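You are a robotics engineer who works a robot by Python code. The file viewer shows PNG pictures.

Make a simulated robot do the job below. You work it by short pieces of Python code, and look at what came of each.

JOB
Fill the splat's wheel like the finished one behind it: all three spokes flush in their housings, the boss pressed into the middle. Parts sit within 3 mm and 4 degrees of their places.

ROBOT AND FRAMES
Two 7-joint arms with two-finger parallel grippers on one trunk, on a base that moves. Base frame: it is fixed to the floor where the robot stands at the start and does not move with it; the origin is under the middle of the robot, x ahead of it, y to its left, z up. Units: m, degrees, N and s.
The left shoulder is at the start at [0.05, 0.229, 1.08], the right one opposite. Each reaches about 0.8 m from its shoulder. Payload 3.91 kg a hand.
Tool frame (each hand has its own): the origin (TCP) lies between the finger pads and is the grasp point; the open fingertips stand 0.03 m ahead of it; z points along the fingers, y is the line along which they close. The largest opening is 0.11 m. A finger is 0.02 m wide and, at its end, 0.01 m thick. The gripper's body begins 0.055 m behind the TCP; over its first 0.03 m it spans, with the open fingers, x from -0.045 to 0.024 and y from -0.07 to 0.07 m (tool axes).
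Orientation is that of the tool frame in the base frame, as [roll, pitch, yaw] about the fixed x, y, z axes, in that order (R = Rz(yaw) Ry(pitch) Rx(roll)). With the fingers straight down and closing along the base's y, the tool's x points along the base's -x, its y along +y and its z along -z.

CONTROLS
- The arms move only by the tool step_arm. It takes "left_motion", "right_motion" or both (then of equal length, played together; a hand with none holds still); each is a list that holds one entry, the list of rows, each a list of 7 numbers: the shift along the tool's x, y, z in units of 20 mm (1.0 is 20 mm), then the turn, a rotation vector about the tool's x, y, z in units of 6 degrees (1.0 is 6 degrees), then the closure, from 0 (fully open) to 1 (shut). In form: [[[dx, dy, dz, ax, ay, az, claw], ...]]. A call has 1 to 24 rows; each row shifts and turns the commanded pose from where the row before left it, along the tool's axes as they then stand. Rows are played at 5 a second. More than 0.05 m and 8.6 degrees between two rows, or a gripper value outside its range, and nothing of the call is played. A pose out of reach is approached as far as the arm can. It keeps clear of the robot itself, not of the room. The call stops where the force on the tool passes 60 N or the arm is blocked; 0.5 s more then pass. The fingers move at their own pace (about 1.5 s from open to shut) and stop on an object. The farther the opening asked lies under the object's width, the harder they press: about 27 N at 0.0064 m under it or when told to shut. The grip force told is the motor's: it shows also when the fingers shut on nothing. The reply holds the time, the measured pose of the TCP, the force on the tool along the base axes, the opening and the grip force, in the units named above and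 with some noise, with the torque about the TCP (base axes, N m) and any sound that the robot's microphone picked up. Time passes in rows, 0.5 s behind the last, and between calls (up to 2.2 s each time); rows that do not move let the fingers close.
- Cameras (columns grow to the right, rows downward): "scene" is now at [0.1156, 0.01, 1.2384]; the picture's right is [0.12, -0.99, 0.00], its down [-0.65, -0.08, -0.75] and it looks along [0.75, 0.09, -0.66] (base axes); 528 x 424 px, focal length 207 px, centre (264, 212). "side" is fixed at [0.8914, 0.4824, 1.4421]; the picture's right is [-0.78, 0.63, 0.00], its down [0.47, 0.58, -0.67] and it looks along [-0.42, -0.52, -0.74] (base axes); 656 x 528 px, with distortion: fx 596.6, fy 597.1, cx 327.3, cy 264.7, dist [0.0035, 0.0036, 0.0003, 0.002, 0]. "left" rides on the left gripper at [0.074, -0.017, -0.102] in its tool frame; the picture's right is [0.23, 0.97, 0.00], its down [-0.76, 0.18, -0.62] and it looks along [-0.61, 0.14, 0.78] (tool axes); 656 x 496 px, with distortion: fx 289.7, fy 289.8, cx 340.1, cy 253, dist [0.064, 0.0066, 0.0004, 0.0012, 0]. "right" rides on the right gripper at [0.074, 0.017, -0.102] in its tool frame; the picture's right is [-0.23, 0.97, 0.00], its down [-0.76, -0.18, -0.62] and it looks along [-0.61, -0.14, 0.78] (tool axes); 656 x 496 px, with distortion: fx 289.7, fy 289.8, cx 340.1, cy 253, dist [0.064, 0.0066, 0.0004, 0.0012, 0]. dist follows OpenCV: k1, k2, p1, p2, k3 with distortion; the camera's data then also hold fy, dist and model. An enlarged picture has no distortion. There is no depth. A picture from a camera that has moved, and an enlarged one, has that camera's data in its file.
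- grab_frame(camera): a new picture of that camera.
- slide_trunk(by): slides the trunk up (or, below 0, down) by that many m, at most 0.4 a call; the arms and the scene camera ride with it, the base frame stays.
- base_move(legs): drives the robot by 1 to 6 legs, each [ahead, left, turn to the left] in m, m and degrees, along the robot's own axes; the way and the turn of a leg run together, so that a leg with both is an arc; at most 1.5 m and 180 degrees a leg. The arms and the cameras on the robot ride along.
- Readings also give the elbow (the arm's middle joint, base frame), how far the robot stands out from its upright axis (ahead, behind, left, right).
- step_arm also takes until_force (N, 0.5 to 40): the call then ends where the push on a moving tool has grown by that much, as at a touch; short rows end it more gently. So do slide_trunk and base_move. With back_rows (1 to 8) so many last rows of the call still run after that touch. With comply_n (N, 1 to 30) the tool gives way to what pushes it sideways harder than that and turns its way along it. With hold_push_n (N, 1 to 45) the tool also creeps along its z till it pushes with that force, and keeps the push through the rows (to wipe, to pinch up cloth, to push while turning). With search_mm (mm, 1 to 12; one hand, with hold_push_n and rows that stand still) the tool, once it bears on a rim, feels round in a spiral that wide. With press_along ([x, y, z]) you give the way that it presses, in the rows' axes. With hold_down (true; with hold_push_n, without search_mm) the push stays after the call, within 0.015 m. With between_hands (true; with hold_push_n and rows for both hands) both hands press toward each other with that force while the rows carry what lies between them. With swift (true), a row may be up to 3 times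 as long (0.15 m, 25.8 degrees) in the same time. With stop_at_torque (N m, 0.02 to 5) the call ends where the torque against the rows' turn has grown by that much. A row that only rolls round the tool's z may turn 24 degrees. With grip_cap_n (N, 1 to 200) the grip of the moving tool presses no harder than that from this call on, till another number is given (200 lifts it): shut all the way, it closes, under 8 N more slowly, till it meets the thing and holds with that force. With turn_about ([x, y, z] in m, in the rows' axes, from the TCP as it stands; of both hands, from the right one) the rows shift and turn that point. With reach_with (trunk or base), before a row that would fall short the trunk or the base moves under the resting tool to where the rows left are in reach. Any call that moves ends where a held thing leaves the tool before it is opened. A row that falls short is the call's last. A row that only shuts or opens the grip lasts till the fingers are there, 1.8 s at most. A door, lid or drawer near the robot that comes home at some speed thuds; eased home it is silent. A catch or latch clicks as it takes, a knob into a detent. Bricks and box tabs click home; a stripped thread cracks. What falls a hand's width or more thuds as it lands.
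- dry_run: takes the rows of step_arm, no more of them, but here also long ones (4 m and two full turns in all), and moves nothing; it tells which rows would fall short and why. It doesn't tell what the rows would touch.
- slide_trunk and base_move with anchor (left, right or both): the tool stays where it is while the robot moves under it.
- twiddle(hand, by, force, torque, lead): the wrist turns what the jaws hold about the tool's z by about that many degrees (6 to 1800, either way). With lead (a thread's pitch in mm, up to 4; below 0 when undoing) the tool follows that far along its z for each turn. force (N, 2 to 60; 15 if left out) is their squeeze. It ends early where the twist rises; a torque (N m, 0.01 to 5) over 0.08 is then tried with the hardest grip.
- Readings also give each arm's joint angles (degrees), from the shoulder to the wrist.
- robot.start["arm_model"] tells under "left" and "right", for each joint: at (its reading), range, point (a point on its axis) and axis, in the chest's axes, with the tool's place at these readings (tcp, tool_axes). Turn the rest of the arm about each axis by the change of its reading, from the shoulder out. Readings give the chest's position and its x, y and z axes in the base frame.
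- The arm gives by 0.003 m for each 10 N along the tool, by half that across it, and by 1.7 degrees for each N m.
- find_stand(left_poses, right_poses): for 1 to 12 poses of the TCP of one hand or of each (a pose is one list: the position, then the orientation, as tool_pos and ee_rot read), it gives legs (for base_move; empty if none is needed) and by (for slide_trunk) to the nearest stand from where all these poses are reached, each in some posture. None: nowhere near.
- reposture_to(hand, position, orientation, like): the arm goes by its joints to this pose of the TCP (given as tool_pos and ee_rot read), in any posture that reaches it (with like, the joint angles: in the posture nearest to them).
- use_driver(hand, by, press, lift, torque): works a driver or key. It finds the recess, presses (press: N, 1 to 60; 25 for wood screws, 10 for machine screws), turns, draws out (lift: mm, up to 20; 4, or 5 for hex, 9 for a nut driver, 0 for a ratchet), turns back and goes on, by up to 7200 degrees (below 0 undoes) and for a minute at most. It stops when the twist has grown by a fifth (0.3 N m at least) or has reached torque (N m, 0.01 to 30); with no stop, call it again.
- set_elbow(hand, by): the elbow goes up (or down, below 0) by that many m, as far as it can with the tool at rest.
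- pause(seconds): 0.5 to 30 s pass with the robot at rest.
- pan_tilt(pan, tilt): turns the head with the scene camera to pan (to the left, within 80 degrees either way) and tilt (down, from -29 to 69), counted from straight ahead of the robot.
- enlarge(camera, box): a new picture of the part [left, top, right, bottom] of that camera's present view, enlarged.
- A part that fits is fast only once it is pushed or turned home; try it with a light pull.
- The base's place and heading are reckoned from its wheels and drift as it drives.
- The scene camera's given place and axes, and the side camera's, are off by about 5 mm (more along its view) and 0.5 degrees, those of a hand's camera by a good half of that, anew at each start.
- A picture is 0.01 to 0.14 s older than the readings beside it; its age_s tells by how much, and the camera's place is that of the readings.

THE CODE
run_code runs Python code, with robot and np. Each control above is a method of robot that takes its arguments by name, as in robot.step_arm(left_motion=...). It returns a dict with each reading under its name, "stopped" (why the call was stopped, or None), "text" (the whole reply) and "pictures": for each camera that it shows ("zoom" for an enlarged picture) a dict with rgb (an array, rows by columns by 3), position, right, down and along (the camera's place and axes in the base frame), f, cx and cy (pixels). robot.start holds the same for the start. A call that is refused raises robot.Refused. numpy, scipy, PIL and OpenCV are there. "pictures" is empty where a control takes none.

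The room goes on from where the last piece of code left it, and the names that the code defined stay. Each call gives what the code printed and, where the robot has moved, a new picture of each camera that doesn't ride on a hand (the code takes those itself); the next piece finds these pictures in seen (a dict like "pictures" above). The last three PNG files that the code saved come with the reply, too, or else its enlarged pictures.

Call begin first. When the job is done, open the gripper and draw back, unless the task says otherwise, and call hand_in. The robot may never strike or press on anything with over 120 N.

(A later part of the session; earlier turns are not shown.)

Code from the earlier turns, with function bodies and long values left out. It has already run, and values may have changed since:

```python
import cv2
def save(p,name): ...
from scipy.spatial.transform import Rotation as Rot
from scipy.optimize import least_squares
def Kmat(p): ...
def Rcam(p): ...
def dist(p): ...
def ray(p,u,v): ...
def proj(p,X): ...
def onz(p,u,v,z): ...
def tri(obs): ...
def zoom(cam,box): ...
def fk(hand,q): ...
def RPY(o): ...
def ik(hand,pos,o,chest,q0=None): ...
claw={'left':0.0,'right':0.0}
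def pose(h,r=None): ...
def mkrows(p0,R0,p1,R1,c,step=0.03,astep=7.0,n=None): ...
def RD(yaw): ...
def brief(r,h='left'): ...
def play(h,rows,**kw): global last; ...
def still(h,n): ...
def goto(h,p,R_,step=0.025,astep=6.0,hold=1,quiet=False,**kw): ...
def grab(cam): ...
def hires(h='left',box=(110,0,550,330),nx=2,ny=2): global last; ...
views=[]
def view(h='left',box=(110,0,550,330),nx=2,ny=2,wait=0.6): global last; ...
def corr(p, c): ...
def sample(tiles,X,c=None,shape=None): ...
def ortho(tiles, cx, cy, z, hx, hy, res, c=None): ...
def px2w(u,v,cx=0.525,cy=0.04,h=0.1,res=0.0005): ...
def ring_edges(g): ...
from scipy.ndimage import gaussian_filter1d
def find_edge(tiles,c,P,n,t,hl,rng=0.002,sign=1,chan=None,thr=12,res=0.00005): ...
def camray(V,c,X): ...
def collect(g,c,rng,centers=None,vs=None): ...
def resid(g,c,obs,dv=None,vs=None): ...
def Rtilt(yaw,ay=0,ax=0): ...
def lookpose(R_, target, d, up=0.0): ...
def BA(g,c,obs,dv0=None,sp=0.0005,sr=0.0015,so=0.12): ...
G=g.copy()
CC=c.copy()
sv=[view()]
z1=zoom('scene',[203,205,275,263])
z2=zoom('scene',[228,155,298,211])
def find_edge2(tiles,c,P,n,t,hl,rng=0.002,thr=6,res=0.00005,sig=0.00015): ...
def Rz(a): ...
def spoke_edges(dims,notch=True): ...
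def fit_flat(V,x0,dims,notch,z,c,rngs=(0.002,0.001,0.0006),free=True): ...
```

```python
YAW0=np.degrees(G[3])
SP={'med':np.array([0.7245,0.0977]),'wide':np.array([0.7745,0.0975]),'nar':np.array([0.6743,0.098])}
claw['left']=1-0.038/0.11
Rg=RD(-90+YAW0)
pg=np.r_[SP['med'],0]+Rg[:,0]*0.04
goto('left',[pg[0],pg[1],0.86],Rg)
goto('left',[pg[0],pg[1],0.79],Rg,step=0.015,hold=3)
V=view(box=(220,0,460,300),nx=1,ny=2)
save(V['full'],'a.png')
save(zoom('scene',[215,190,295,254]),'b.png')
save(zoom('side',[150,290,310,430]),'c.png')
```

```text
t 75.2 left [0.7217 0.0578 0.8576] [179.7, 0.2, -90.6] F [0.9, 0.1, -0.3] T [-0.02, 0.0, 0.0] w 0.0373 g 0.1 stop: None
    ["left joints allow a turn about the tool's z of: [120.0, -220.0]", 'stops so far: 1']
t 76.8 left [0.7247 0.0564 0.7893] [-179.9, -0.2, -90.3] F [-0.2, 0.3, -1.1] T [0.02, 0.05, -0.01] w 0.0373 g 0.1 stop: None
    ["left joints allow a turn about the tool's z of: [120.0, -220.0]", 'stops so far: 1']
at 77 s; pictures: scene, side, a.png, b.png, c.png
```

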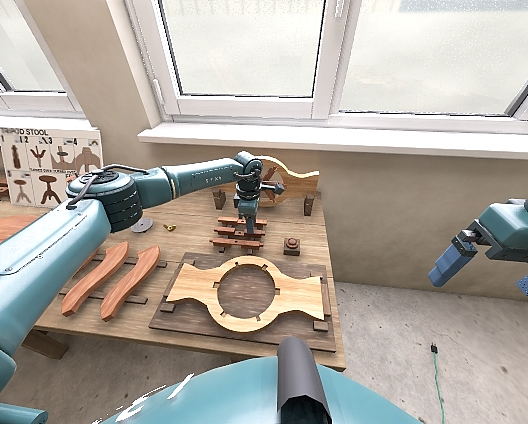

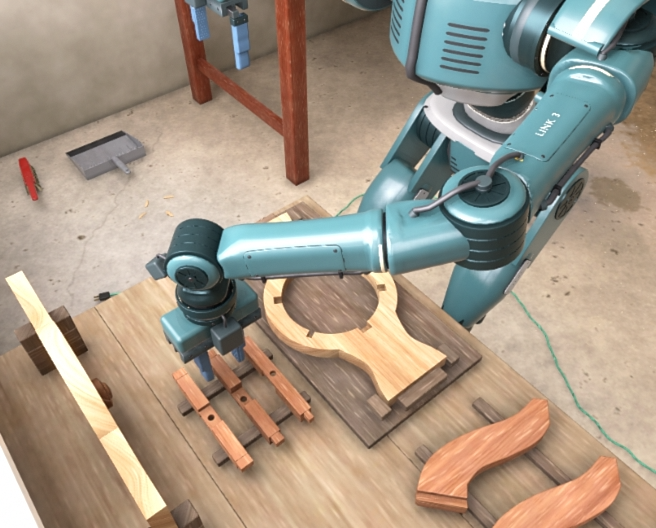

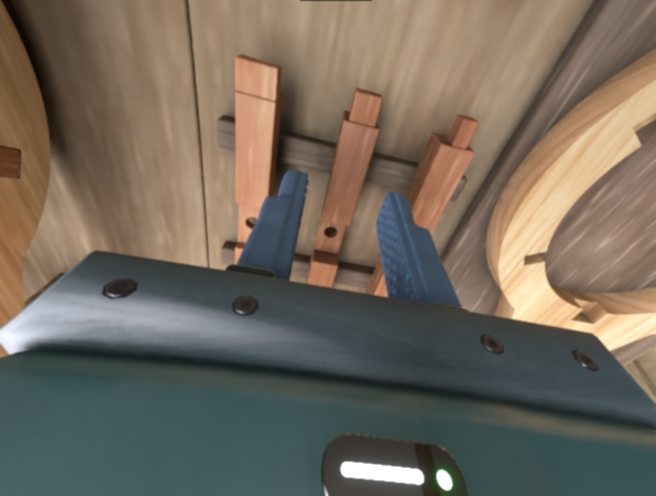

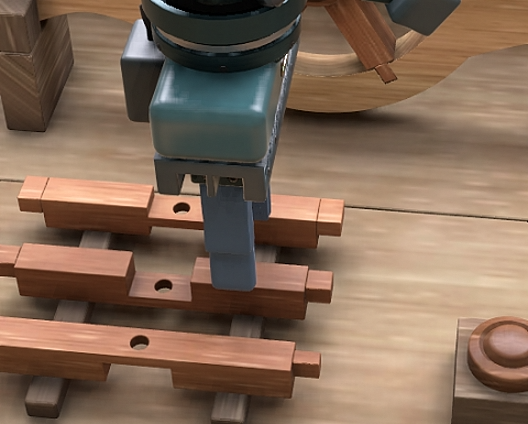

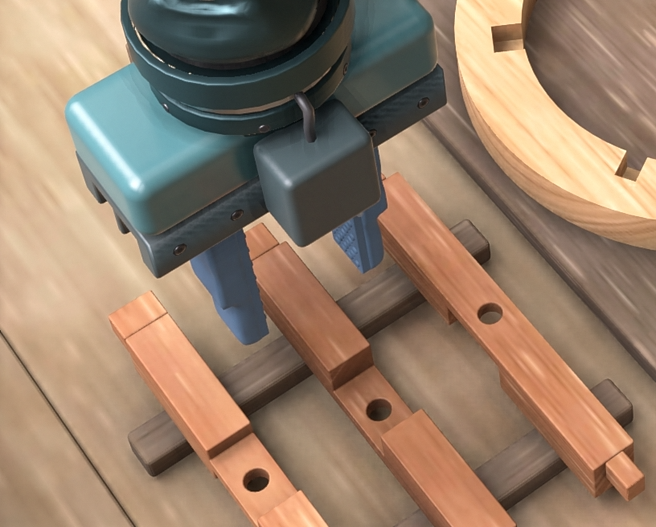

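```python
allv=views+sv+[V]
offm=np.mean([v['off'] for v in allv],0); Rrm=Rot.from_matrix([v['Rrel'] for v in allv]).mean().as_matrix()
print(offm,np.std([v['off'] for v in allv],0))
camT=offm+Rrm@CC[:3]; camR=Rrm@Rot.from_rotvec(CC[3:]).as_matrix()   # true camera in the tool frame
print(camT,camR)
def place_tiles(V,p=np.zeros(3),R_=np.eye(3)):
    out=[]
    for T in V['tiles']:
        q=dict(T); q['position']=p+R_@camT; M=(R_@camR).T; q['right'],q['down'],q['along']=M; out.append(q)
    return out
def toolpose_cam(V):
    q=corr(V['tiles'][0],CC); R_=Rcam(q).T@camR.T; return q['position']-R_@camT,R_
def toolpose_avg(V):
    p,R_=toolpose_cam(V); return (p+V['p'])/2,Rot.from_matrix([R_,V['R']]).mean().as_matrix()
FL=np.diag([1.,-1,-1])   # tool frame flipped so that z is up
im=ortho(place_tiles(V,R_=FL),0.01,0,-0.03,0.04,0.04,0.0001)
cv2.line(im,(400,0),(400,800),(0,255,0),1); cv2.line(im,(0,500),(800,500),(0,255,0),1)
for d in (-186,186): cv2.line(im,(400+d,0),(400+d,800),(255,255,0),1)
for d in (-100,100): cv2.line(im,(0,500+d),(800,500+d),(255,255,0),1)
save(im,'a.png')
DM={'med':np.array([0.074,0.0865,0.0176,0.0126,0.0166]),'wide':np.array([0.074,0.0865,0.0176,0.0176,0.0166]),'nar':np.array([0.074,0.0865,0.0176,0.0076,0.0166])}
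x,n,m=fit_flat(V,[0.7245,0.0977,np.pi/2],DM['med'],True,0.7425,CC,free=False)
p,R_=toolpose_cam(V); print(x[:2],np.degrees(x[2]),n,m,'spoke centre in tool',R_.T@(np.r_[x[:2],0.7425]-p),p,Rot.from_matrix(R_).as_euler('xyz',degrees=True))
```

```text
[ 0.0739 -0.018  -0.1034] [0.001  0.0009 0.0007]
[ 0.068  -0.0176 -0.1016] [[ 0.2267 -0.7616 -0.6071]
 [ 0.974   0.1795  0.1385]
 [ 0.0035 -0.6227  0.7825]]
[0.725 0.098] 89.72378169752612 18 0.04591218788497879 spoke centre in tool [-0.0408  0.0008  0.0476] [0.7255 0.0574 0.7903] [-179.843    -0.3182  -90.2174]
at 77 s; pictures: a.png
```

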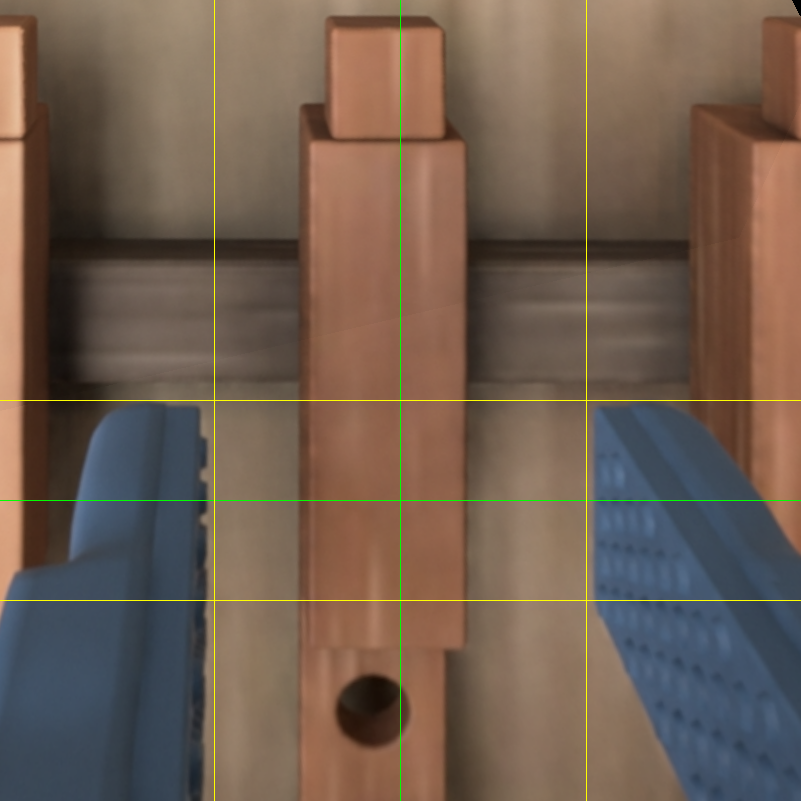

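```python
def rel(d=(0,0,0),a=(0,0,0),n=None,h='left',hold=2,step=0.008,quiet=False,**kw):
    d=np.array(d,float); a=np.array(a,float)
    if n is None: n=max(1,int(np.ceil(np.linalg.norm(d)/step)),int(np.ceil(np.linalg.norm(a)/4)))
    rows=mkrows(np.zeros(3),np.eye(3),d,Rot.from_rotvec(np.radians(a)).as_matrix(),claw[h],n=n)
    r=play(h,rows+still(h,hold),**kw)
    if not quiet: brief(r,h)
    return r
def brief(r,h='left'):
    print('t',r['clock'],h,np.array(r[h+'_tool_pos']),r[h+'_ee_rot'],'F',r[h+'_ft_force'],'T',r[h+'_ft_torque'],'w',r[h+'_width'],'g',r[h+'_finger_force'],'stop:',r['stopped'])
    ex=[l for l in r['text'].split('\n') if not any(l.startswith(k) for k in ['clock','left_','right_','trunk','robot x','stands','chest','head','at ','left joints allow','right joints allow','stops so far'])]
    if ex: print('   ',ex)
def grip(w,h='left',n=5,**kw):
    claw[h]=float(np.clip(1-w/0.11,0,1)); r=play(h,still(h,n),**kw); brief(r,h); return r
r=rel([-0.0005,0.0007,0.0326],[0,0,0],until_force=6)
if not r['stopped']:
    V=view(box=(220,0,460,300),nx=1,ny=2)
    x,n,m=fit_flat(V,[0.7245,0.0977,np.pi/2],DM['med'],True,0.7425,CC,free=False)
    p,R_=toolpose_cam(V); print(x[:2],np.degrees(x[2]),n,m,'spoke centre in tool',R_.T@(np.r_[x[:2],0.7425]-p),p,Rot.from_matrix(R_).as_euler('xyz',degrees=True))
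    save(V['full'],'a.png'); save(zoom('side',[150,290,310,430]),'c.png')
```

```text
t 79.3 left [0.7254 0.059  0.7572] [-179.7, -0.3, -90.1] F [0.3, 0.3, 0.4] T [0.0, 0.0, 0.02] w 0.0373 g 0.0 stop: None
[0.724  0.0987] 90.10523506275588 15 0.050494023543921907 spoke centre in tool [-0.0407  0.0005  0.0144] [0.7244 0.058  0.757 ] [-179.8085   -0.1487  -90.0707]
at 80 s; pictures: scene, side, a.png, c.png
```

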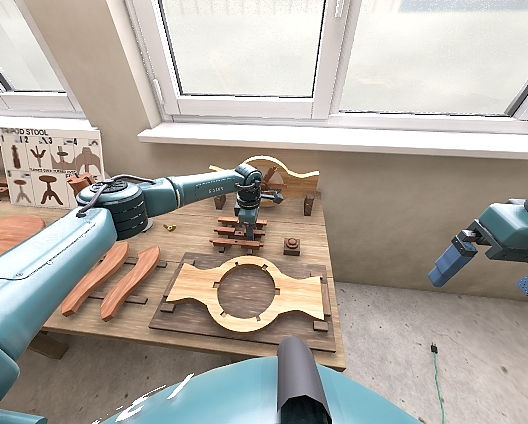

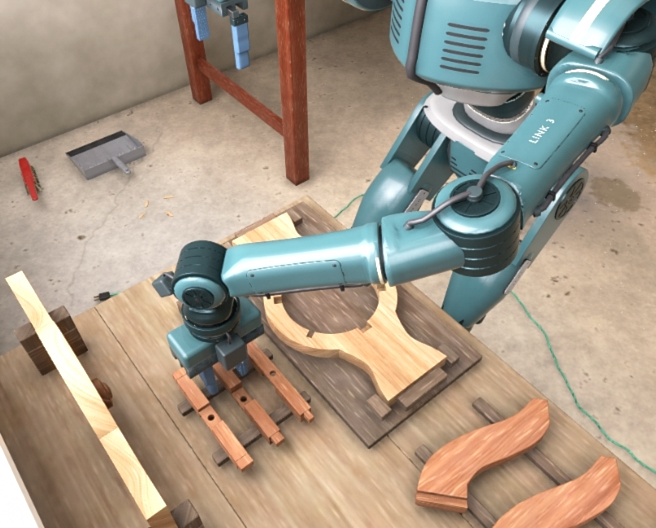

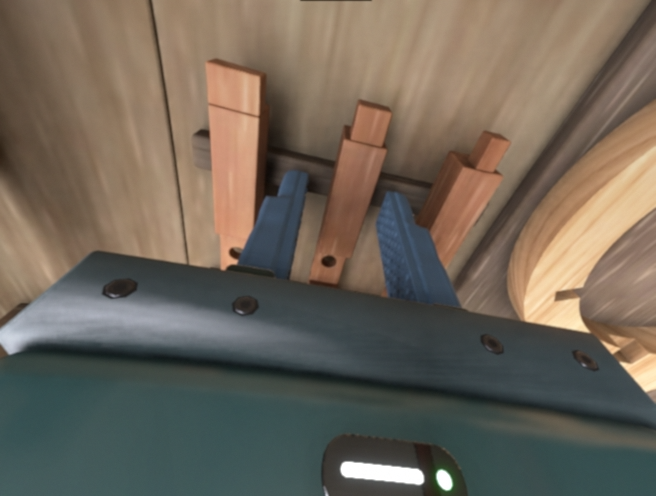

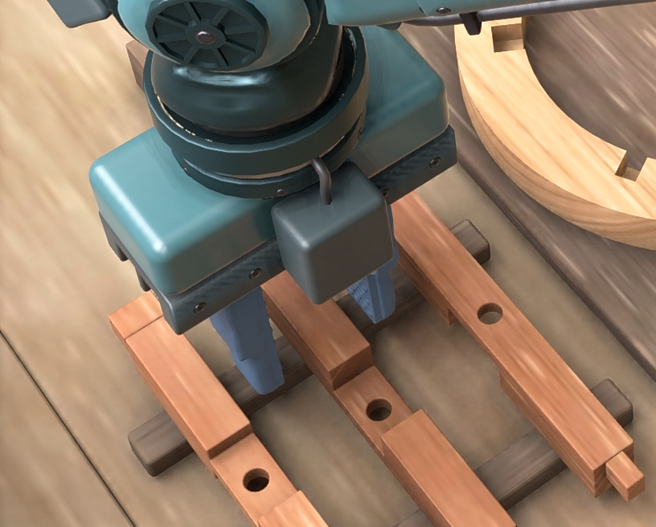

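```python
grip(0.022,n=3); grip(0.0,n=5)
V0=view(box=(270,70,430,300),nx=1,ny=2)
rel([0,0,-0.05],step=0.008)
V1=view(box=(270,70,430,300),nx=1,ny=2)
ims=[ortho(place_tiles(v,R_=FL),0.005,0,-0.0146,0.05,0.02,0.0001) for v in (V0,V1)]
save(np.hstack(ims),'a.png'); save(zoom('side',[150,270,330,450]),'c.png')
```

```text
t 81.1 left [0.7252 0.0589 0.7573] [-179.7, -0.3, -90.1] F [0.6, -0.2, -0.3] T [0.01, -0.01, -0.02] w 0.0213 g 0.2 stop: None
t 82.5 left [0.7252 0.0589 0.7573] [-179.7, -0.3, -90.1] F [0.4, -0.2, 0.5] T [0.01, 0.01, -0.01] w 0.0171 g 26.9 stop: None
t 85.0 left [0.724  0.058  0.8071] [-179.8, -0.3, -90.1] F [0.1, -0.3, -0.6] T [-0.02, 0.0, 0.02] w 0.0171 g 27.0 stop: None
at 86 s; pictures: scene, side, a.png, c.png
```

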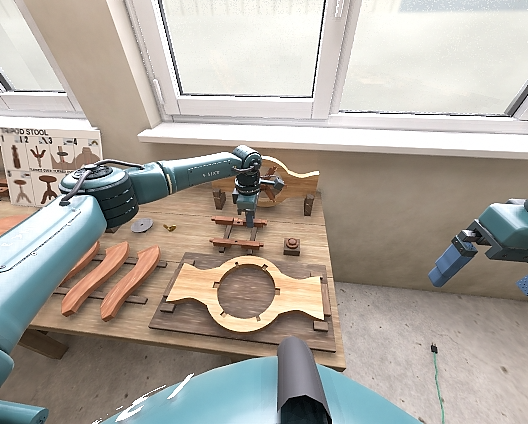

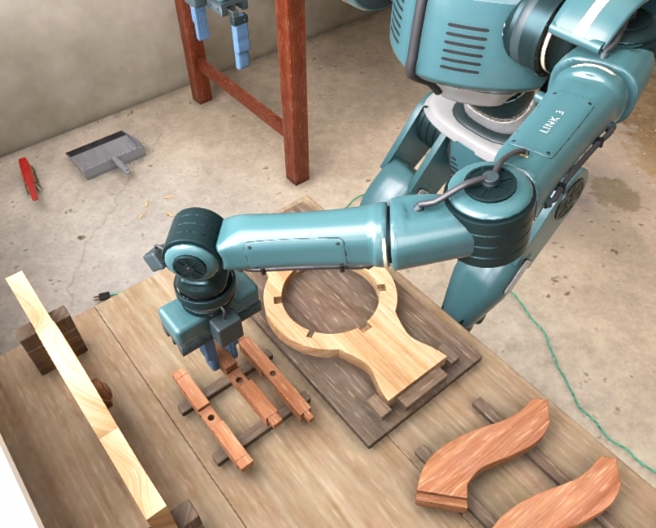

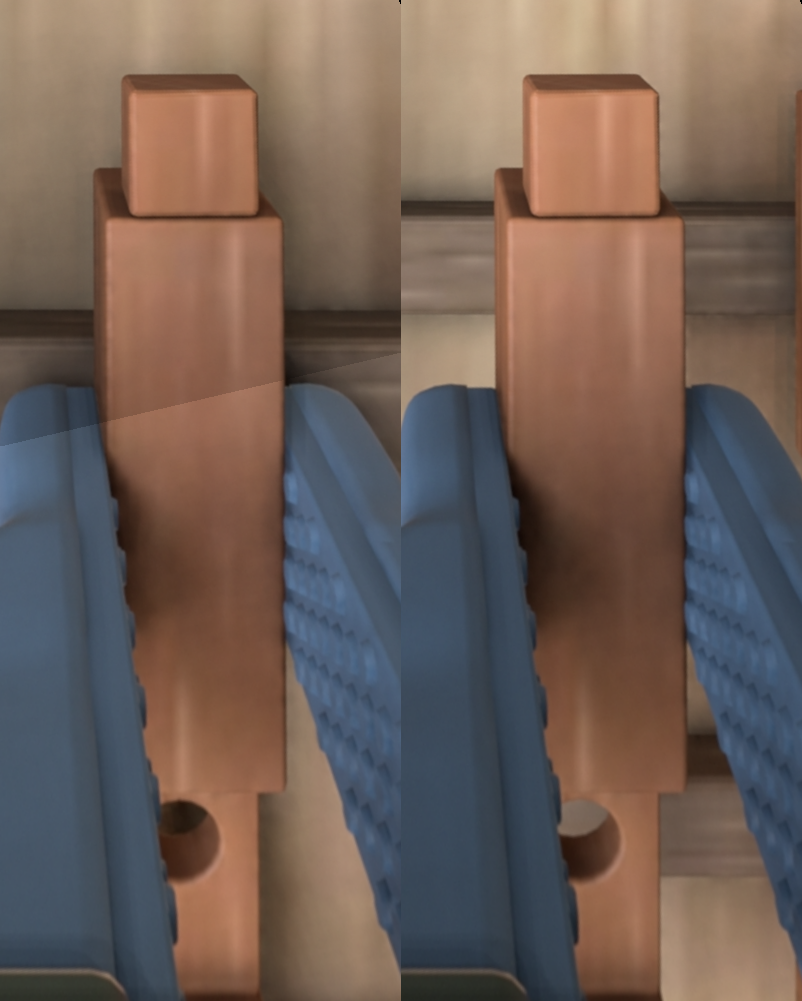

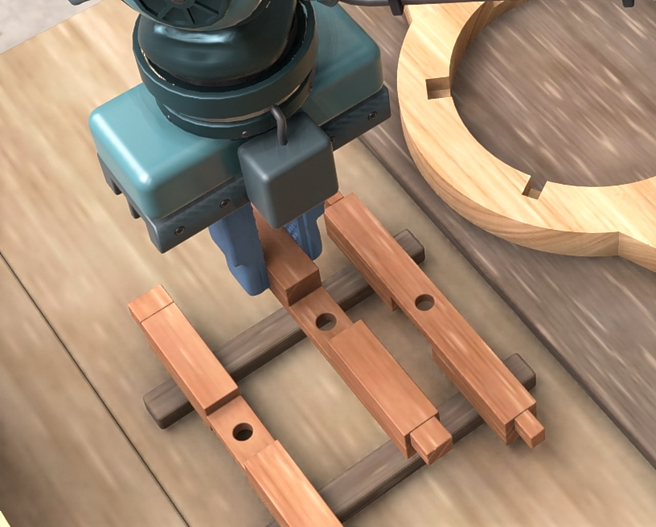

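```python
def fit_inhand(V,dims,notch,x0,pitch,rngs=(0.0012,0.0007,0.0005),show=None):
    # flipped tool frame (z up). x=(cx,cy,cz,yaw); pitch about y fixed
    tiles=place_tiles(V,R_=FL); o=tiles[0]['position']; x=np.array(x0,float); E=spoke_edges(dims,notch)
    def fr(x): return Rot.from_euler('yz',[pitch,x[3]]).as_matrix(),x[:3]
    for rng in rngs:
        R_,T=fr(x); ob=[]
        for k,(P,n,t,hl,tag) in enumerate(E):
            if tag=='skip' or P[0]<0: continue
            if tag=='side' and P[1]>0 and P[0]<0.055: continue
            if tag=='notch': P=P+np.array([0,-0.002,0]); hl=0.003
            f=find_edge2(tiles,None,R_@P+T,R_@n,R_@t,hl,rng,thr=4)
            if f: ob.append((k,f[0]))
        def F(y):
            R_,T=fr(y); oo=R_.T@(o-T); out=[]
            for k,X in ob:
                d=R_.T@(X-o); Y=oo-d*oo[2]/d[2]; out.append((Y-E[k][0])@E[k][1]*1000)
            return np.r_[out,(y[2]-x0[2])*200]
        s=least_squares(F,x,loss='cauchy',f_scale=0.12,x_scale=0.001); x=s.x
    if show: print([(E[k][4],tuple(np.round(E[k][0][:2]*1000).astype(int).tolist()),round(float(r),2)) for (k,X),r in zip(ob,s.fun)])
    R_,T=fr(x); return x,FL@R_,FL@T     # spoke frame in the tool frame
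for v in (V0,V1):
    x,Rs,Ts=fit_inhand(v,DM['med'],True,[-0.0407,0.0003,-0.0144,0],0.0038,show=True); print(x[:3]*1000,np.degrees(x[3]))
def hits_box(o,X,Rs,Ts,lo,hi):
    a=Rs.T@(o-Ts); d=Rs.T@(X-o); t1=(lo-a)/d; t2=(hi-a)/d
    tn=np.minimum(t1,t2).max(); tf=np.maximum(t1,t2).min(); return tn<tf and tn<1.02
def pnp(V,held=None,rngs=(0.002,0.001,0.0005),skip=(),init=None,verbose=False):
    p,R_=toolpose_avg(V) if init is None else init; p0,R0=toolpose_avg(V); E=ring_edges(G)
    # extra points on both circles
    for a in np.arange(7.5,360,15):
        ar=np.radians(a)+G[3]; e=np.array([np.cos(ar),np.sin(ar),0]); n=np.array([-e[1],e[0],0])
        if min((a-30)%60,60-(a-30)%60)>12: E.append((G[:3]+e*G[8],e,n,0.0015))
        if min(a%180,180-a%180)<54: E.append((G[:3]+e*G[9],-e,n,0.0015))
    for rng in rngs:
        tiles=place_tiles(V,p,R_); o=tiles[0]['position']; ob=[]
        for k,(P,n,t,hl) in enumerate(E):
            if k in skip: continue
            if held is not None and hits_box(o,P,R_@held[0],p+R_@held[1],np.array([-0.091,-0.013,-0.024]),np.array([0.091,0.013,0.001])): continue
            f=find_edge(tiles,None,P,n,t,hl,rng,thr=10)
            if f: ob.append((k,R_.T@(f[0]-o)))
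        def F(y):
            Rn=Rot.from_rotvec(y[3:]).as_matrix()@R_; pn=p+y[:3]; on=pn+Rn@camT; out=[]
            for k,d in ob:
                D=Rn@d; X=on+D*(G[2]-on[2])/D[2]; r=(X-E[k][0])@E[k][1]*1000/0.06
                out.append(np.sign(r)*np.sqrt(2*np.log1p(r*r/2)+1e-12))
            return np.r_[out,(pn-p0)/0.0007,Rot.from_matrix(Rn@R0.T).as_rotvec()/0.002]
        s=least_squares(F,np.zeros(6),x_scale=0.001)
        R_=Rot.from_rotvec(s.x[3:]).as_matrix()@R_; p=p+s.x[:3]
    if verbose: print('pnp n',len(ob),'med',np.median(np.abs(s.fun[:len(ob)]))*0.06,'dp vs readings',(p-p0)*1000,np.degrees(Rot.from_matrix(R_@R0.T).as_rotvec()),'sd',np.sqrt(np.diag(np.linalg.inv(s.jac.T@s.jac)))*1000)
    return p,R_
def target_tool(ang,hgt,held):
    Rw=Rz(np.radians(ang)+G[3]); Tw=G[:3]+[0,0,hgt]
    Rt=Rw@held[0].T; return Tw-Rt@held[1],Rt
def spoke_err(p,R_,ang,held):
    Rw=Rz(np.radians(ang)+G[3]); Rs=Rw.T@R_@held[0]; Ts=Rw.T@(p+R_@held[1]-G[:3])
    e=Rot.from_matrix(Rs).as_euler('xyz',degrees=True)
    print('spoke vs seat: along,across,up mm',np.round(Ts*1000,2),'roll,pitch,yaw',np.round(e,2),'near end',np.round((Ts+Rs[:,0]*0.08)*1000,2),'far end',np.round((Ts-Rs[:,0]*0.08)*1000,2))
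    return Ts,Rs
held=(Rs,Ts); ANG=-30
pt,Rt=target_tool(ANG,0.05,held); goto('left',pt,Rt,hold=3)
V=view(box=(110,0,600,320),nx=3,ny=2)
p,R_=pnp(V,held,verbose=True); spoke_err(p,R_,ANG,held); save(V['full'],'a.png')
```

```text
[('end', (86, 0), 0.05), ('notch', (17, 0), 0.04), ('ten', (80, 6), -0.16), ('sh', (74, 8), -0.0), ('side', (66, 9), -0.21), ('ten', (80, -6), -0.08), ('sh', (74, -8), -0.01), ('side', (22, -9), 0.0), ('side', (66, -9), -0.08)]
[-40.2217   0.4479 -12.6076] 0.43235650486806526
[('end', (86, 0), 0.18), ('notch', (17, 0), 0.01), ('ten', (80, 6), -0.01), ('sh', (74, 8), -0.02), ('side', (66, 9), -0.16), ('ten', (80, -6), -0.09), ('sh', (74, -8), -0.02), ('side', (22, -9), -0.01), ('side', (66, -9), 0.0)]
[-40.6879   0.4972 -14.2984] 0.20926344898647534
t 88.3 left [0.5591 0.0188 0.8077] [179.8, 0.1, -30.6] F [-0.2, 0.8, 0.4] T [-0.04, -0.03, 0.0] w 0.0171 g 26.9 stop: None
pnp n 40 med 0.03820194523483695 dp vs readings [ 0.4459 -0.7457  0.0652] [-0.0554 -0.0436  0.036 ] sd [0.0475 0.0638 0.0474 0.6228 0.6768 0.4448]
spoke vs seat: along,across,up mm [ 0.76 -0.11 50.78] roll,pitch,yaw [-0.25  0.25 -0.11] near end [80.76 -0.27 50.43] far end [-79.24   0.05  51.14]
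at 89 s; pictures: scene, side, a.png
```

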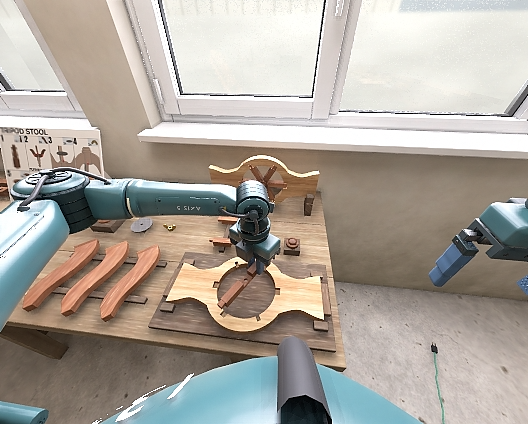

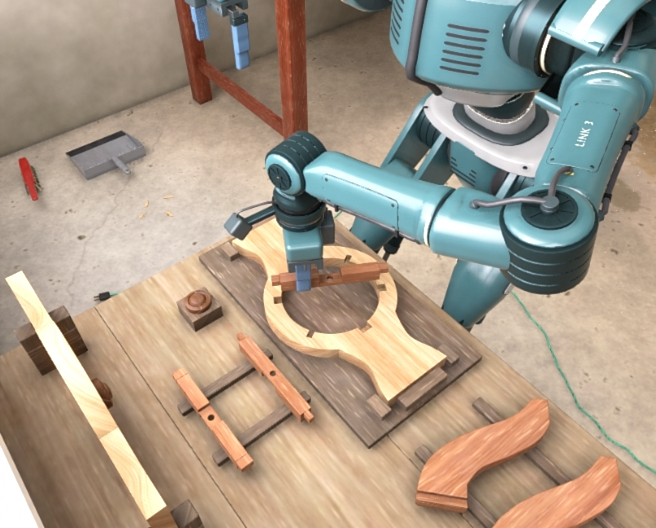

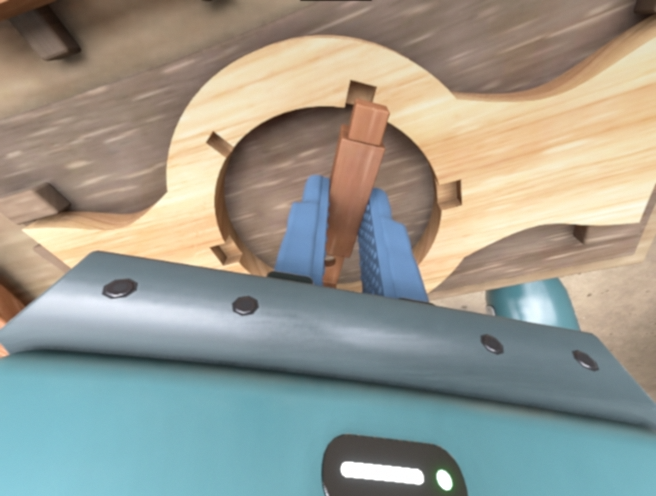

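```python
def tiles_of(cam,box,nx,ny):
    xs=np.linspace(box[0],box[2],nx+1); ys=np.linspace(box[1],box[3],ny+1)
    return [zoom(cam,[int(xs[i]-3),int(ys[j]-3),int(xs[i+1]+3),int(ys[j+1]+3)]) for j in range(ny) for i in range(nx)]
def ring_all():
    E=ring_edges(G)
    for a in np.arange(7.5,360,15):
        ar=np.radians(a)+G[3]; e=np.array([np.cos(ar),np.sin(ar),0]); n=np.array([-e[1],e[0],0])
        if min((a-30)%60,60-(a-30)%60)>12: E.append((G[:3]+e*G[8],e,n,0.0015))
        if min(a%180,180-a%180)<54: E.append((G[:3]+e*G[9],-e,n,0.0015))
    return E
def pnp_fixed(tiles,c0,rngs=(0.003,0.0012,0.0007),occ=None):
    E=ring_all(); c=np.array(c0,float); Vv={'tiles':tiles}
    for rng in rngs:
        ob=[]; o=corr(tiles[0],c)['position']
        for k,(P,n,t,hl) in enumerate(E):
            if occ is not None and hits_box(o,P,occ[0],occ[1],np.array([-0.091,-0.013,-0.024]),np.array([0.091,0.013,0.001])): continue
            f=find_edge(tiles,c,P,n,t,hl,rng,thr=8)
            if f: ob.append((k,camray(Vv,c,f[0])))
        def F(y):
            q=corr(tiles[0],y); Rm=Rcam(q).T; out=[]
            for k,d in ob:
                D=Rm@d; X=q['position']+D*(G[2]-q['position'][2])/D[2]; r=(X-E[k][0])@E[k][1]*1000/max(0.08,rng*100)
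                out.append(np.sign(r)*np.sqrt(2*np.log1p(r*r/2)+1e-12))
            return np.r_[out,y[:3]/0.008,y[3:]/0.01]
        s=least_squares(F,c,x_scale=0.001); c=s.x
    print('n',len(ob),'med',np.median(np.abs(s.fun[:len(ob)]))*0.08,c[:3]*1000,np.degrees(c[3:]))
    return c
St=tiles_of('side',(255,235,405,365),2,2); Ct=tiles_of('scene',(200,250,292,340),2,2)
save(np.hstack([ortho(t,G[0],G[1],G[2],0.11,0.11,0.0004) for t in (St,Ct)]),'a.png')
```

```text
at 89 s; pictures: a.png
```

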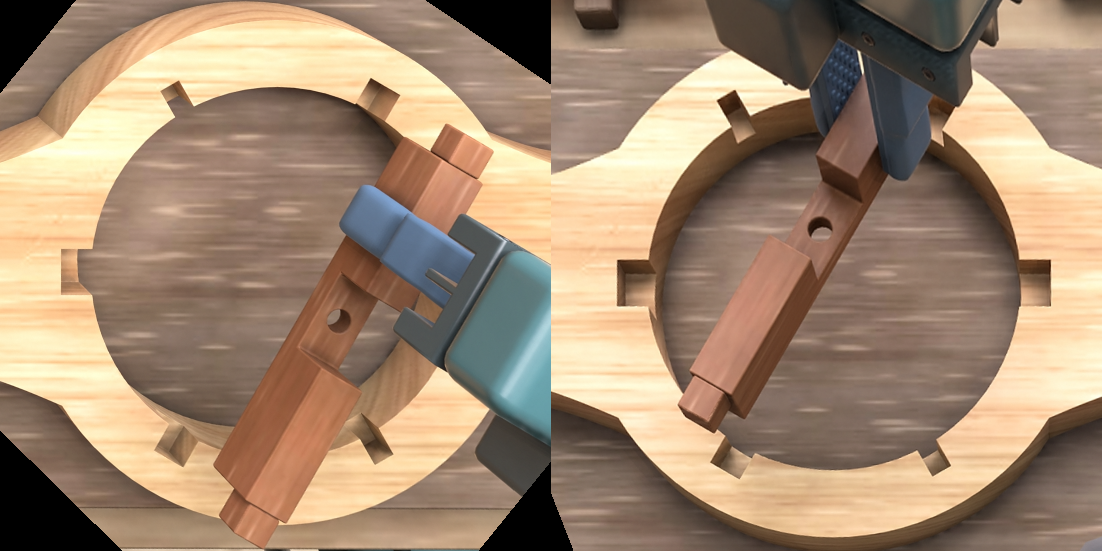

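```python
occ=(R_@held[0],p+R_@held[1])
cS=pnp_fixed(St,np.r_[Rcam(St[0])@np.array([-0.0014,0.0012,0]),0,0,0],occ=occ)
cC=pnp_fixed(Ct,np.r_[Rcam(Ct[0])@np.array([0.0032,0.0032,0]),0,0,0],occ=occ)
def boxes(d,kind):
    Lb,Lt,W,wt,Ln,T,D,r=d; B=[]
    for s in (1,-1):
        B.append((np.array([min(s*Ln,s*Lb),-W/2,-T]),np.array([max(s*Ln,s*Lb),W/2,0])))
        B.append((np.array([min(s*Lb,s*Lt),-wt/2,-D]),np.array([max(s*Lb,s*Lt),wt/2,0])))
    k={'nar':0,'wide':1,'med':2}[kind]
    B.append((np.array([-Ln,-W/2,-T*(k+1)/3]),np.array([Ln,W/2,-T*k/3])))
    return B
def sedges(d,kind):
    # (corner point, normal a, normal b, tangent, half length, rounded)
    Lb,Lt,W,wt,Ln,T,D,r=d; ex,ey,ez=np.eye(3); E=[]
    for s in (1,-1):
        for u,zb,zt in ((1,0,0),(-1,-T,-D)):
            E.append((ex*s*Lt+ez*zt,ex*s,ez*u,ey,wt*0.25,1))
            if u==-1: E.append((ex*s*Lb+ez*zb+ey*W*0.3,ex*s,ez*u,ey,W*0.1,1)); E.append((ex*s*Lb+ez*zb-ey*W*0.3,ex*s,ez*u,ey,W*0.1,1))
            if (u==1 and kind!='nar') or (u==-1 and kind!='med'):
                for yy in (-0.003,0.003): E.append((ex*s*Ln+ez*zb+ey*yy,-ex*s,ez*u,ey,0.002,0))
            for t in (1,-1):
                E.append((ex*s*(Lb+Lt+0.002)/2+ey*t*wt/2+ez*zt,ey*t,ez*u,ex,0.003,1))
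                for a in (0.021,0.028,0.036,0.044,0.052,0.060,0.068): E.append((ex*s*a+ey*t*W/2+ez*zb,ey*t,ez*u,ex,0.003,1))
        for t in (1,-1):
            E.append((ex*s*Lt+ey*t*wt/2-ez*D/2,ex*s,ey*t,ez,0.003,1))
            E.append((ex*s*Lb+ey*t*W/2-ez*T*0.75,ex*s,ey*t,ez,0.003,1))
    return E
def seg_hit(a,b,lo,hi):
    d=b-a; d=np.where(np.abs(d)<1e-12,1e-12,d); t1=(lo-a)/d; t2=(hi-a)/d
    tn=np.minimum(t1,t2).max(); tf=np.maximum(t1,t2).min(); return tn<tf and tn<1 and tf>0
def silh(e,o,r):
    P,na,nb,t,hl,ro=e; r=r*ro; C=P-(na+nb)*r; v=o-C
    m=np.cross(t,v); m/=np.linalg.norm(m); m*=np.sign(m@(na+nb))
    return C+m*r,m,(v@na)*(v@nb)<0
def detect(tiles,Rw,Tw,d,kind,rng,thr=5):
    o=Rw.T@(tiles[0]['position']-Tw); B=boxes(d,kind); ob=[]
    for k,e in enumerate(sedges(d,kind)):
        P,m,ok=silh(e,o,d[7])
        if not ok: continue
        Q=P+m*0.0005
        if any(seg_hit(o,Q+e[3]*q,lo,hi) for lo,hi in B for q in (-e[4],e[4])): continue
        f=find_edge2(tiles,None,Rw@P+Tw,Rw@m,Rw@e[3],e[4],rng,thr=thr,sig=0.00012*max(1,np.linalg.norm(o)/0.5))
        if f: ob.append((k,tiles[0]['position'],f[0]))
    return ob
def fit_spoke(cams,Rw,Tw,d,kind,free=(),rngs=(0.0015,0.0008,0.0005),prior=None,show=False):
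    d=np.array(d,float); free=list(free); d0=d.copy(); R0,T0=(Rw,Tw) if prior is None else prior
    for rng in rngs:
        ob=[];cnt=[]
        for t in cams: q=detect(t,Rw,Tw,d,kind,rng); ob+=q; cnt.append(len(q))
        def F(y,raw=False):
            Rn=Rw@Rot.from_rotvec(y[3:6]).as_matrix(); Tn=Tw+Rw@y[:3]; dd=d.copy(); dd[free]+=y[6:]; E=sedges(dd,kind); out=[]
            for k,o,X in ob:
                ol=Rn.T@(o-Tn); P,m,_=silh(E[k],ol,dd[7]); r=(Rn.T@(X-Tn)-P)@m*1000
                if not raw: r/=max(0.07,rng*100); r=np.sign(r)*np.sqrt(2*np.log1p(r*r/2)+1e-12)
                out.append(r)
            if raw: return np.array(out)
            return np.r_[out,(dd-d0)[free]/0.002,(Tn-T0)/0.002,Rot.from_matrix(R0.T@Rn).as_rotvec()/np.array([0.004,0.006,0.01])]
        s=least_squares(F,np.zeros(6+len(free)),x_scale=0.001); rr=F(s.x,True)
        Tw=Tw+Rw@s.x[:3]; Rw=Rw@Rot.from_rotvec(s.x[3:6]).as_matrix(); d[free]+=s.x[6:]
    print('edges',cnt,'med',round(np.median(np.abs(rr)),3),'p90',round(np.percentile(np.abs(rr),90),3),'dims',np.round(d*1000,2),'sd',np.round(np.sqrt(np.diag(np.linalg.inv(s.jac.T@s.jac)))*1000,2))
    return Rw,Tw,d
D3={k:np.array([0.074,0.0865,0.018,w,0.0166,0.021,0.0105,0.0006]) for k,w in (('med',0.013),('wide',0.018),('nar',0.008))}
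cams=[place_tiles(V,p,R_)+place_tiles(V1,p,R_),[corr(t,cS) for t in St],[corr(t,cC) for t in Ct]]
Rw,Tw,d=fit_spoke(cams,R_@held[0],p+R_@held[1],D3['med'],'med',free=range(8))
held2=(R_.T@Rw,R_.T@(Tw-p)); spoke_err(p,R_,ANG,held2); print(held2[1]*1000,Rot.from_matrix(FL@held2[0]).as_euler('xyz',degrees=True))
def overlay(T,Rw,Tw,d,kind,scale=1):
    im=cv2.resize(T['rgb'],None,fx=scale,fy=scale,interpolation=cv2.INTER_CUBIC)
    for lo,hi in boxes(d,kind):
        C=np.array([[a,b,c] for a in (lo[0],hi[0]) for b in (lo[1],hi[1]) for c in (lo[2],hi[2])]); uv=(proj(T,C@Rw.T+Tw)+0.5)*scale-0.5
        for i in range(8):
            for j in (1,2,4):
                if not i&j: cv2.line(im,tuple(np.round(uv[i]*16).astype(int).tolist()),tuple(np.round(uv[i|j]*16).astype(int).tolist()),(0,255,0),1,cv2.LINE_AA,4)
    return im
save(overlay(corr(zoom('side',[268,240,398,320]),cS),Rw,Tw,d,'med',2),'a.png')
```

```text
n 55 med 0.0378477161278719 [-1.4777 -1.4776 -9.8265] [-0.045   0.1647  0.0107]
n 56 med 0.045076403331090566 [-0.8471 -2.192   0.2434] [ 0.0596 -0.0746  0.2528]
edges [10, 30, 24] med 0.017 p90 0.102 dims [73.86 86.66 17.89 12.9  16.74 21.44 10.52  0.71] sd [0.02 0.03 0.1  2.   0.51 0.31 0.06 0.04 0.08 0.1  0.07 0.2  0.2  0.19]
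spoke vs seat: along,across,up mm [ 0.79 -0.35 51.13] roll,pitch,yaw [-0.23  0.25 -0.11] near end [80.79 -0.5  50.79] far end [-79.21  -0.19  51.48]
[-40.6583  -0.2595  13.9508] [0.0148 0.2109 0.2087]
at 89 s; pictures: a.png
```

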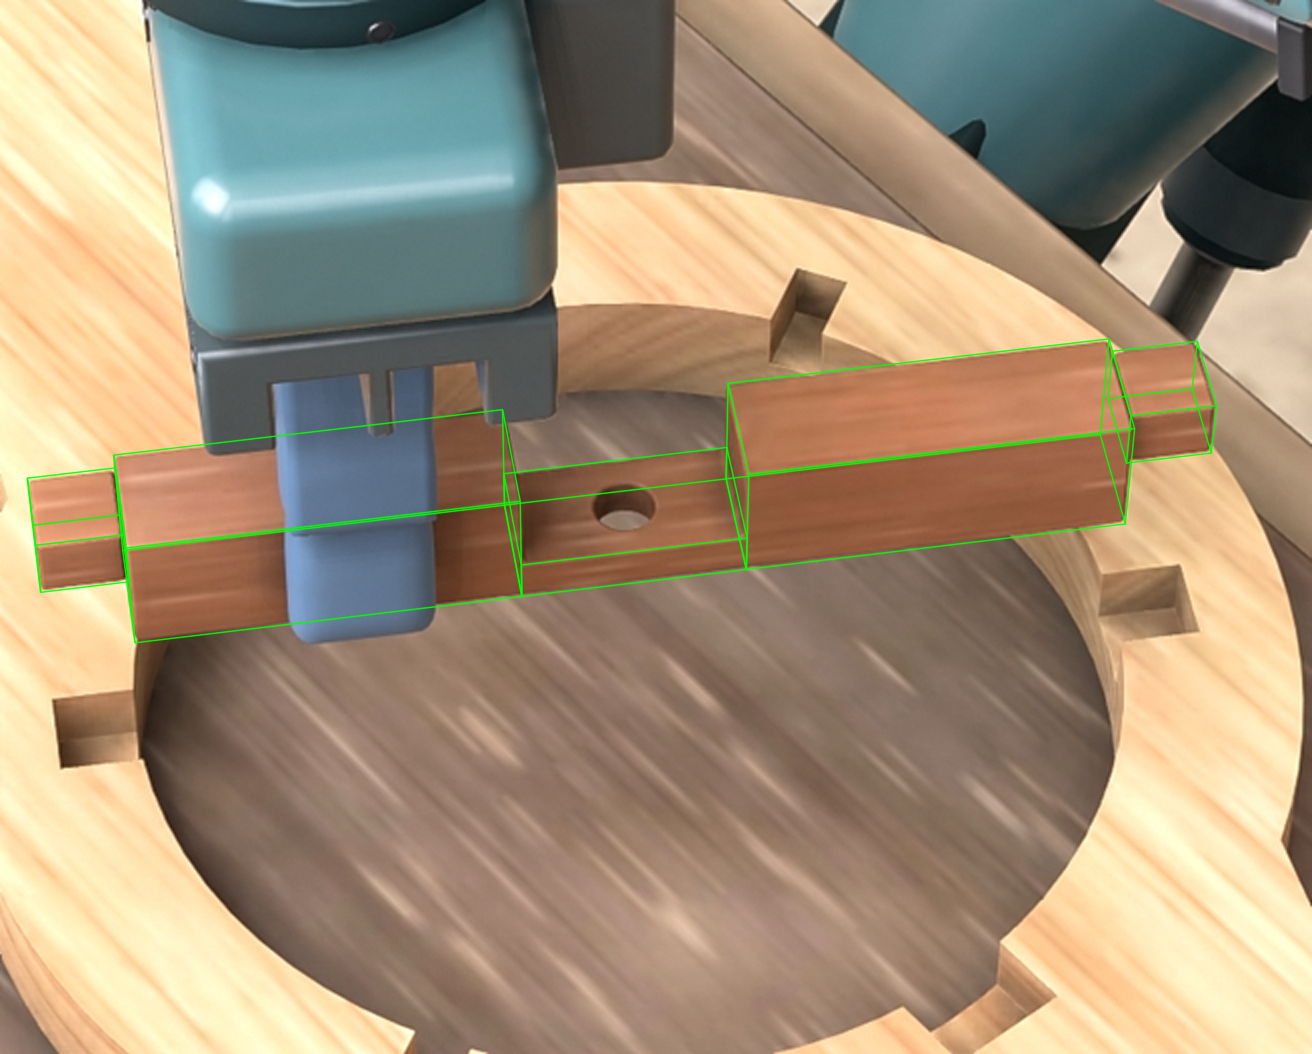

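```python
for k,w in (('med',0.0129),('wide',0.0179),('nar',0.0079)): D3[k]=np.array([0.0739,0.08665,0.0179,w,0.0167,0.02145,0.0105,0.0007])
held=held2; KIND='med'
def measure(full=True,verbose=False):
    global V,p,R_,held,cS,cC,St,Ct,Rw,Tw
    V=view(box=(130,0,560,300),nx=3,ny=2,wait=0.5)
    p,R_=pnp(V,held,verbose=verbose)
    if full:
        St=tiles_of('side',(255,235,405,365),2,2); Ct=tiles_of('scene',(200,250,292,340),2,2)
        occ=(R_@held[0],p+R_@held[1])
        cS=pnp_fixed(St,cS,rngs=(0.001,0.0007),occ=occ); cC=pnp_fixed(Ct,cC,occ=occ)
        cams=[place_tiles(V,p,R_),[corr(t,cS) for t in St],[corr(t,cC) for t in Ct]]
        Rw,Tw,_=fit_spoke(cams,occ[0],occ[1],D3[KIND],KIND,rngs=(0.001,0.0005))
        h2=(R_.T@Rw,R_.T@(Tw-p)); print('in hand',np.round(h2[1]*1000,2),np.round(Rot.from_matrix(FL@h2[0]).as_euler('xyz',degrees=True),2)); held=h2
    return spoke_err(p,R_,ANG,held)
def correct(hgt,step=0.006,**kw):
    pt,Rt=target_tool(ANG,hgt,held)
    d=R_.T@(pt-p); a=np.degrees(Rot.from_matrix(R_.T@Rt).as_rotvec()); print('move',np.round(d*1000,2),np.round(a,2))
    return rel(d,a,step=step,**kw)
correct(0.026); measure(verbose=True)
correct(0.024); measure()
save(V['full'],'a.png')
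```

```text
move [-0.83 -0.47 24.96] [ 0.23  0.25 -0.11]
t 90.4 left [0.5585 0.018  0.7843] [-179.9, -0.3, -30.5] F [0.0, -0.4, -1.1] T [0.0, -0.02, -0.04] w 0.0171 g 27.0 stop: None
pnp n 36 med 0.021144565179518317 dp vs readings [ 0.8727  0.7827 -0.8157] [-0.071  -0.0723 -0.033 ] sd [0.0336 0.0664 0.0423 0.9655 0.8181 0.4991]
n 55 med 0.04585882527248117 [-1.4278 -1.6706 -9.797 ] [-0.0576  0.1603 -0.0167]
n 52 med 0.04572114375454982 [-0.9239 -2.0128  0.1946] [ 0.0778 -0.0632  0.26  ]
edges [10, 30, 24] med 0.048 p90 0.136 dims [73.9  86.65 17.9  12.9  16.7  21.45 10.5   0.7 ] sd [0.02 0.03 0.03 2.07 0.55 0.29]
in hand [-40.61  -0.31  13.98] [-0.13  0.27  0.22]
spoke vs seat: along,across,up mm [ 0.11  0.35 26.18] roll,pitch,yaw [-0.06 -0.07 -0.09] near end [80.11  0.22 26.27] far end [-79.89   0.47  26.08]
move [-0.1   0.3   2.22] [ 0.06 -0.07 -0.09]
t 91.6 left [0.5574 0.0179 0.7817] [-179.5, -0.1, -30.4] F [0.3, -0.4, -0.5] T [-0.03, 0.01, -0.01] w 0.0171 g 27.0 stop: None
n 55 med 0.04610619747675775 [-1.4615 -1.5961 -9.7674] [-0.0531  0.1622 -0.0206]
n 51 med 0.03938284255322703 [-0.8306 -2.1186  0.1946] [ 0.0686 -0.0745  0.2545]
edges [10, 30, 24] med 0.041 p90 0.148 dims [73.9  86.65 17.9  12.9  16.7  21.45 10.5   0.7 ] sd [0.02 0.03 0.03 2.01 0.54 0.29]
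in hand [-40.61  -0.29  13.96] [-0.12  0.32  0.2 ]
spoke vs seat: along,across,up mm [-0.54 -0.43 23.86] roll,pitch,yaw [ 0.32  0.21 -0.1 ] near end [79.46 -0.56 23.56] far end [-80.54  -0.29  24.15]
at 92 s; pictures: scene, side, a.png
```

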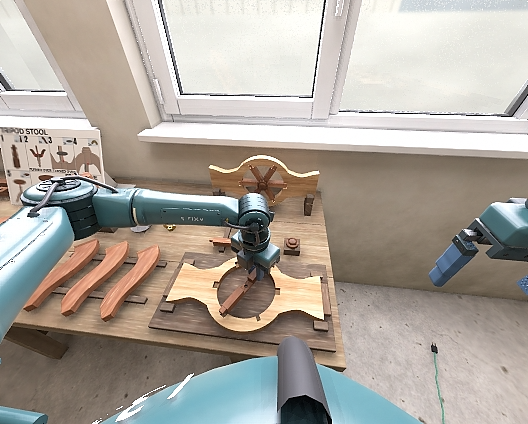

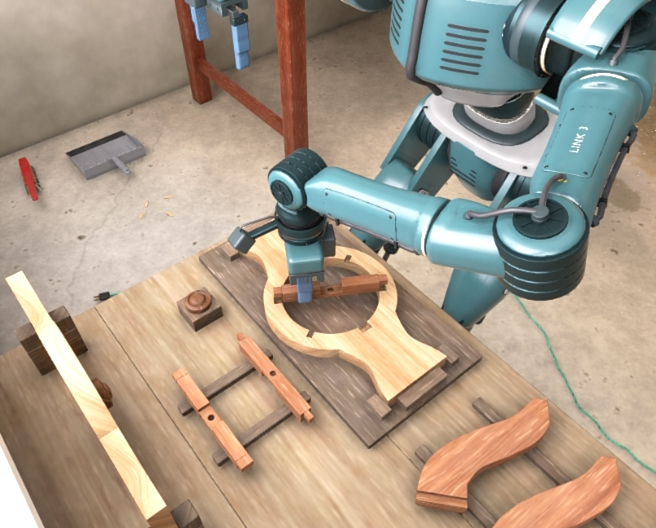

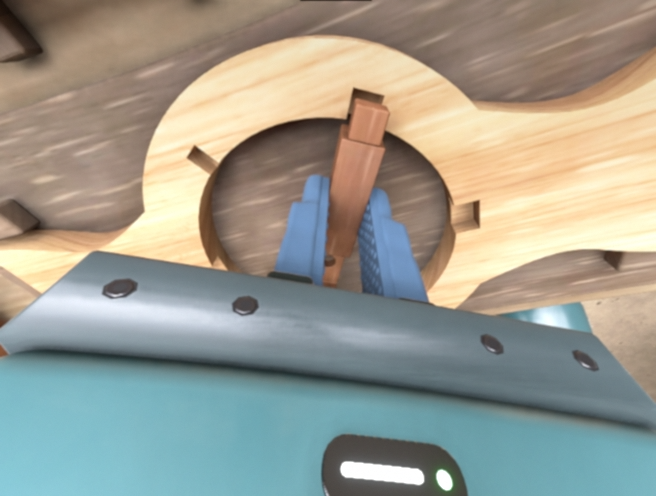

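```python
for i in range(4):
    correct(0.0238); measure(full=False)
```

```text
move [ 0.49 -0.58 -0.09] [-0.32  0.21 -0.1 ]
t 92.8 left [0.5586 0.0174 0.7814] [-179.9, -0.3, -30.6] F [0.0, 0.6, -0.3] T [0.0, -0.03, -0.02] w 0.0171 g 27.3 stop: None
spoke vs seat: along,across,up mm [ 0.19  0.37 23.53] roll,pitch,yaw [-0.05 -0.08 -0.1 ] near end [80.19  0.23 23.65] far end [-79.81   0.51  23.42]
move [-0.16  0.31 -0.21] [ 0.05 -0.08 -0.1 ]
t 94.0 left [0.5585 0.0172 0.7814] [-179.9, -0.3, -30.6] F [-0.3, -0.3, -0.5] T [0.01, 0.0, -0.01] w 0.0171 g 27.0 stop: None
spoke vs seat: along,across,up mm [ 0.24  0.29 23.58] roll,pitch,yaw [-0.05 -0.08 -0.11] near end [80.24  0.13 23.69] far end [-79.76   0.45  23.46]
move [-0.22  0.22 -0.17] [ 0.05 -0.08 -0.11]
t 95.2 left [0.5586 0.0172 0.7813] [-179.9, -0.5, -30.0] F [0.5, 1.1, 0.0] T [-0.02, -0.01, 0.01] w 0.0171 g 27.3 stop: None
spoke vs seat: along,across,up mm [ 0.22 -0.03 23.41] roll,pitch,yaw [-0.06 -0.16  0.4 ] near end [80.22  0.53 23.63] far end [-79.77  -0.6   23.2 ]
move [-0.19  0.26 -0.28] [ 0.05 -0.16  0.4 ]
t 96.4 left [0.5582 0.0185 0.782 ] [-179.9, 0.3, -30.6] F [0.5, 0.6, -0.1] T [0.0, 0.0, -0.02] w 0.0171 g 26.9 stop: None
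spoke vs seat: along,across,up mm [-0.32 -0.36 24.85] roll,pitch,yaw [ 0.03  0.56 -0.11] near end [79.68 -0.51 24.07] far end [-80.31  -0.22  25.64]
at 97 s; pictures: scene, side, 319_zoom.png, 320_zoom.png, 321_zoom.png
```

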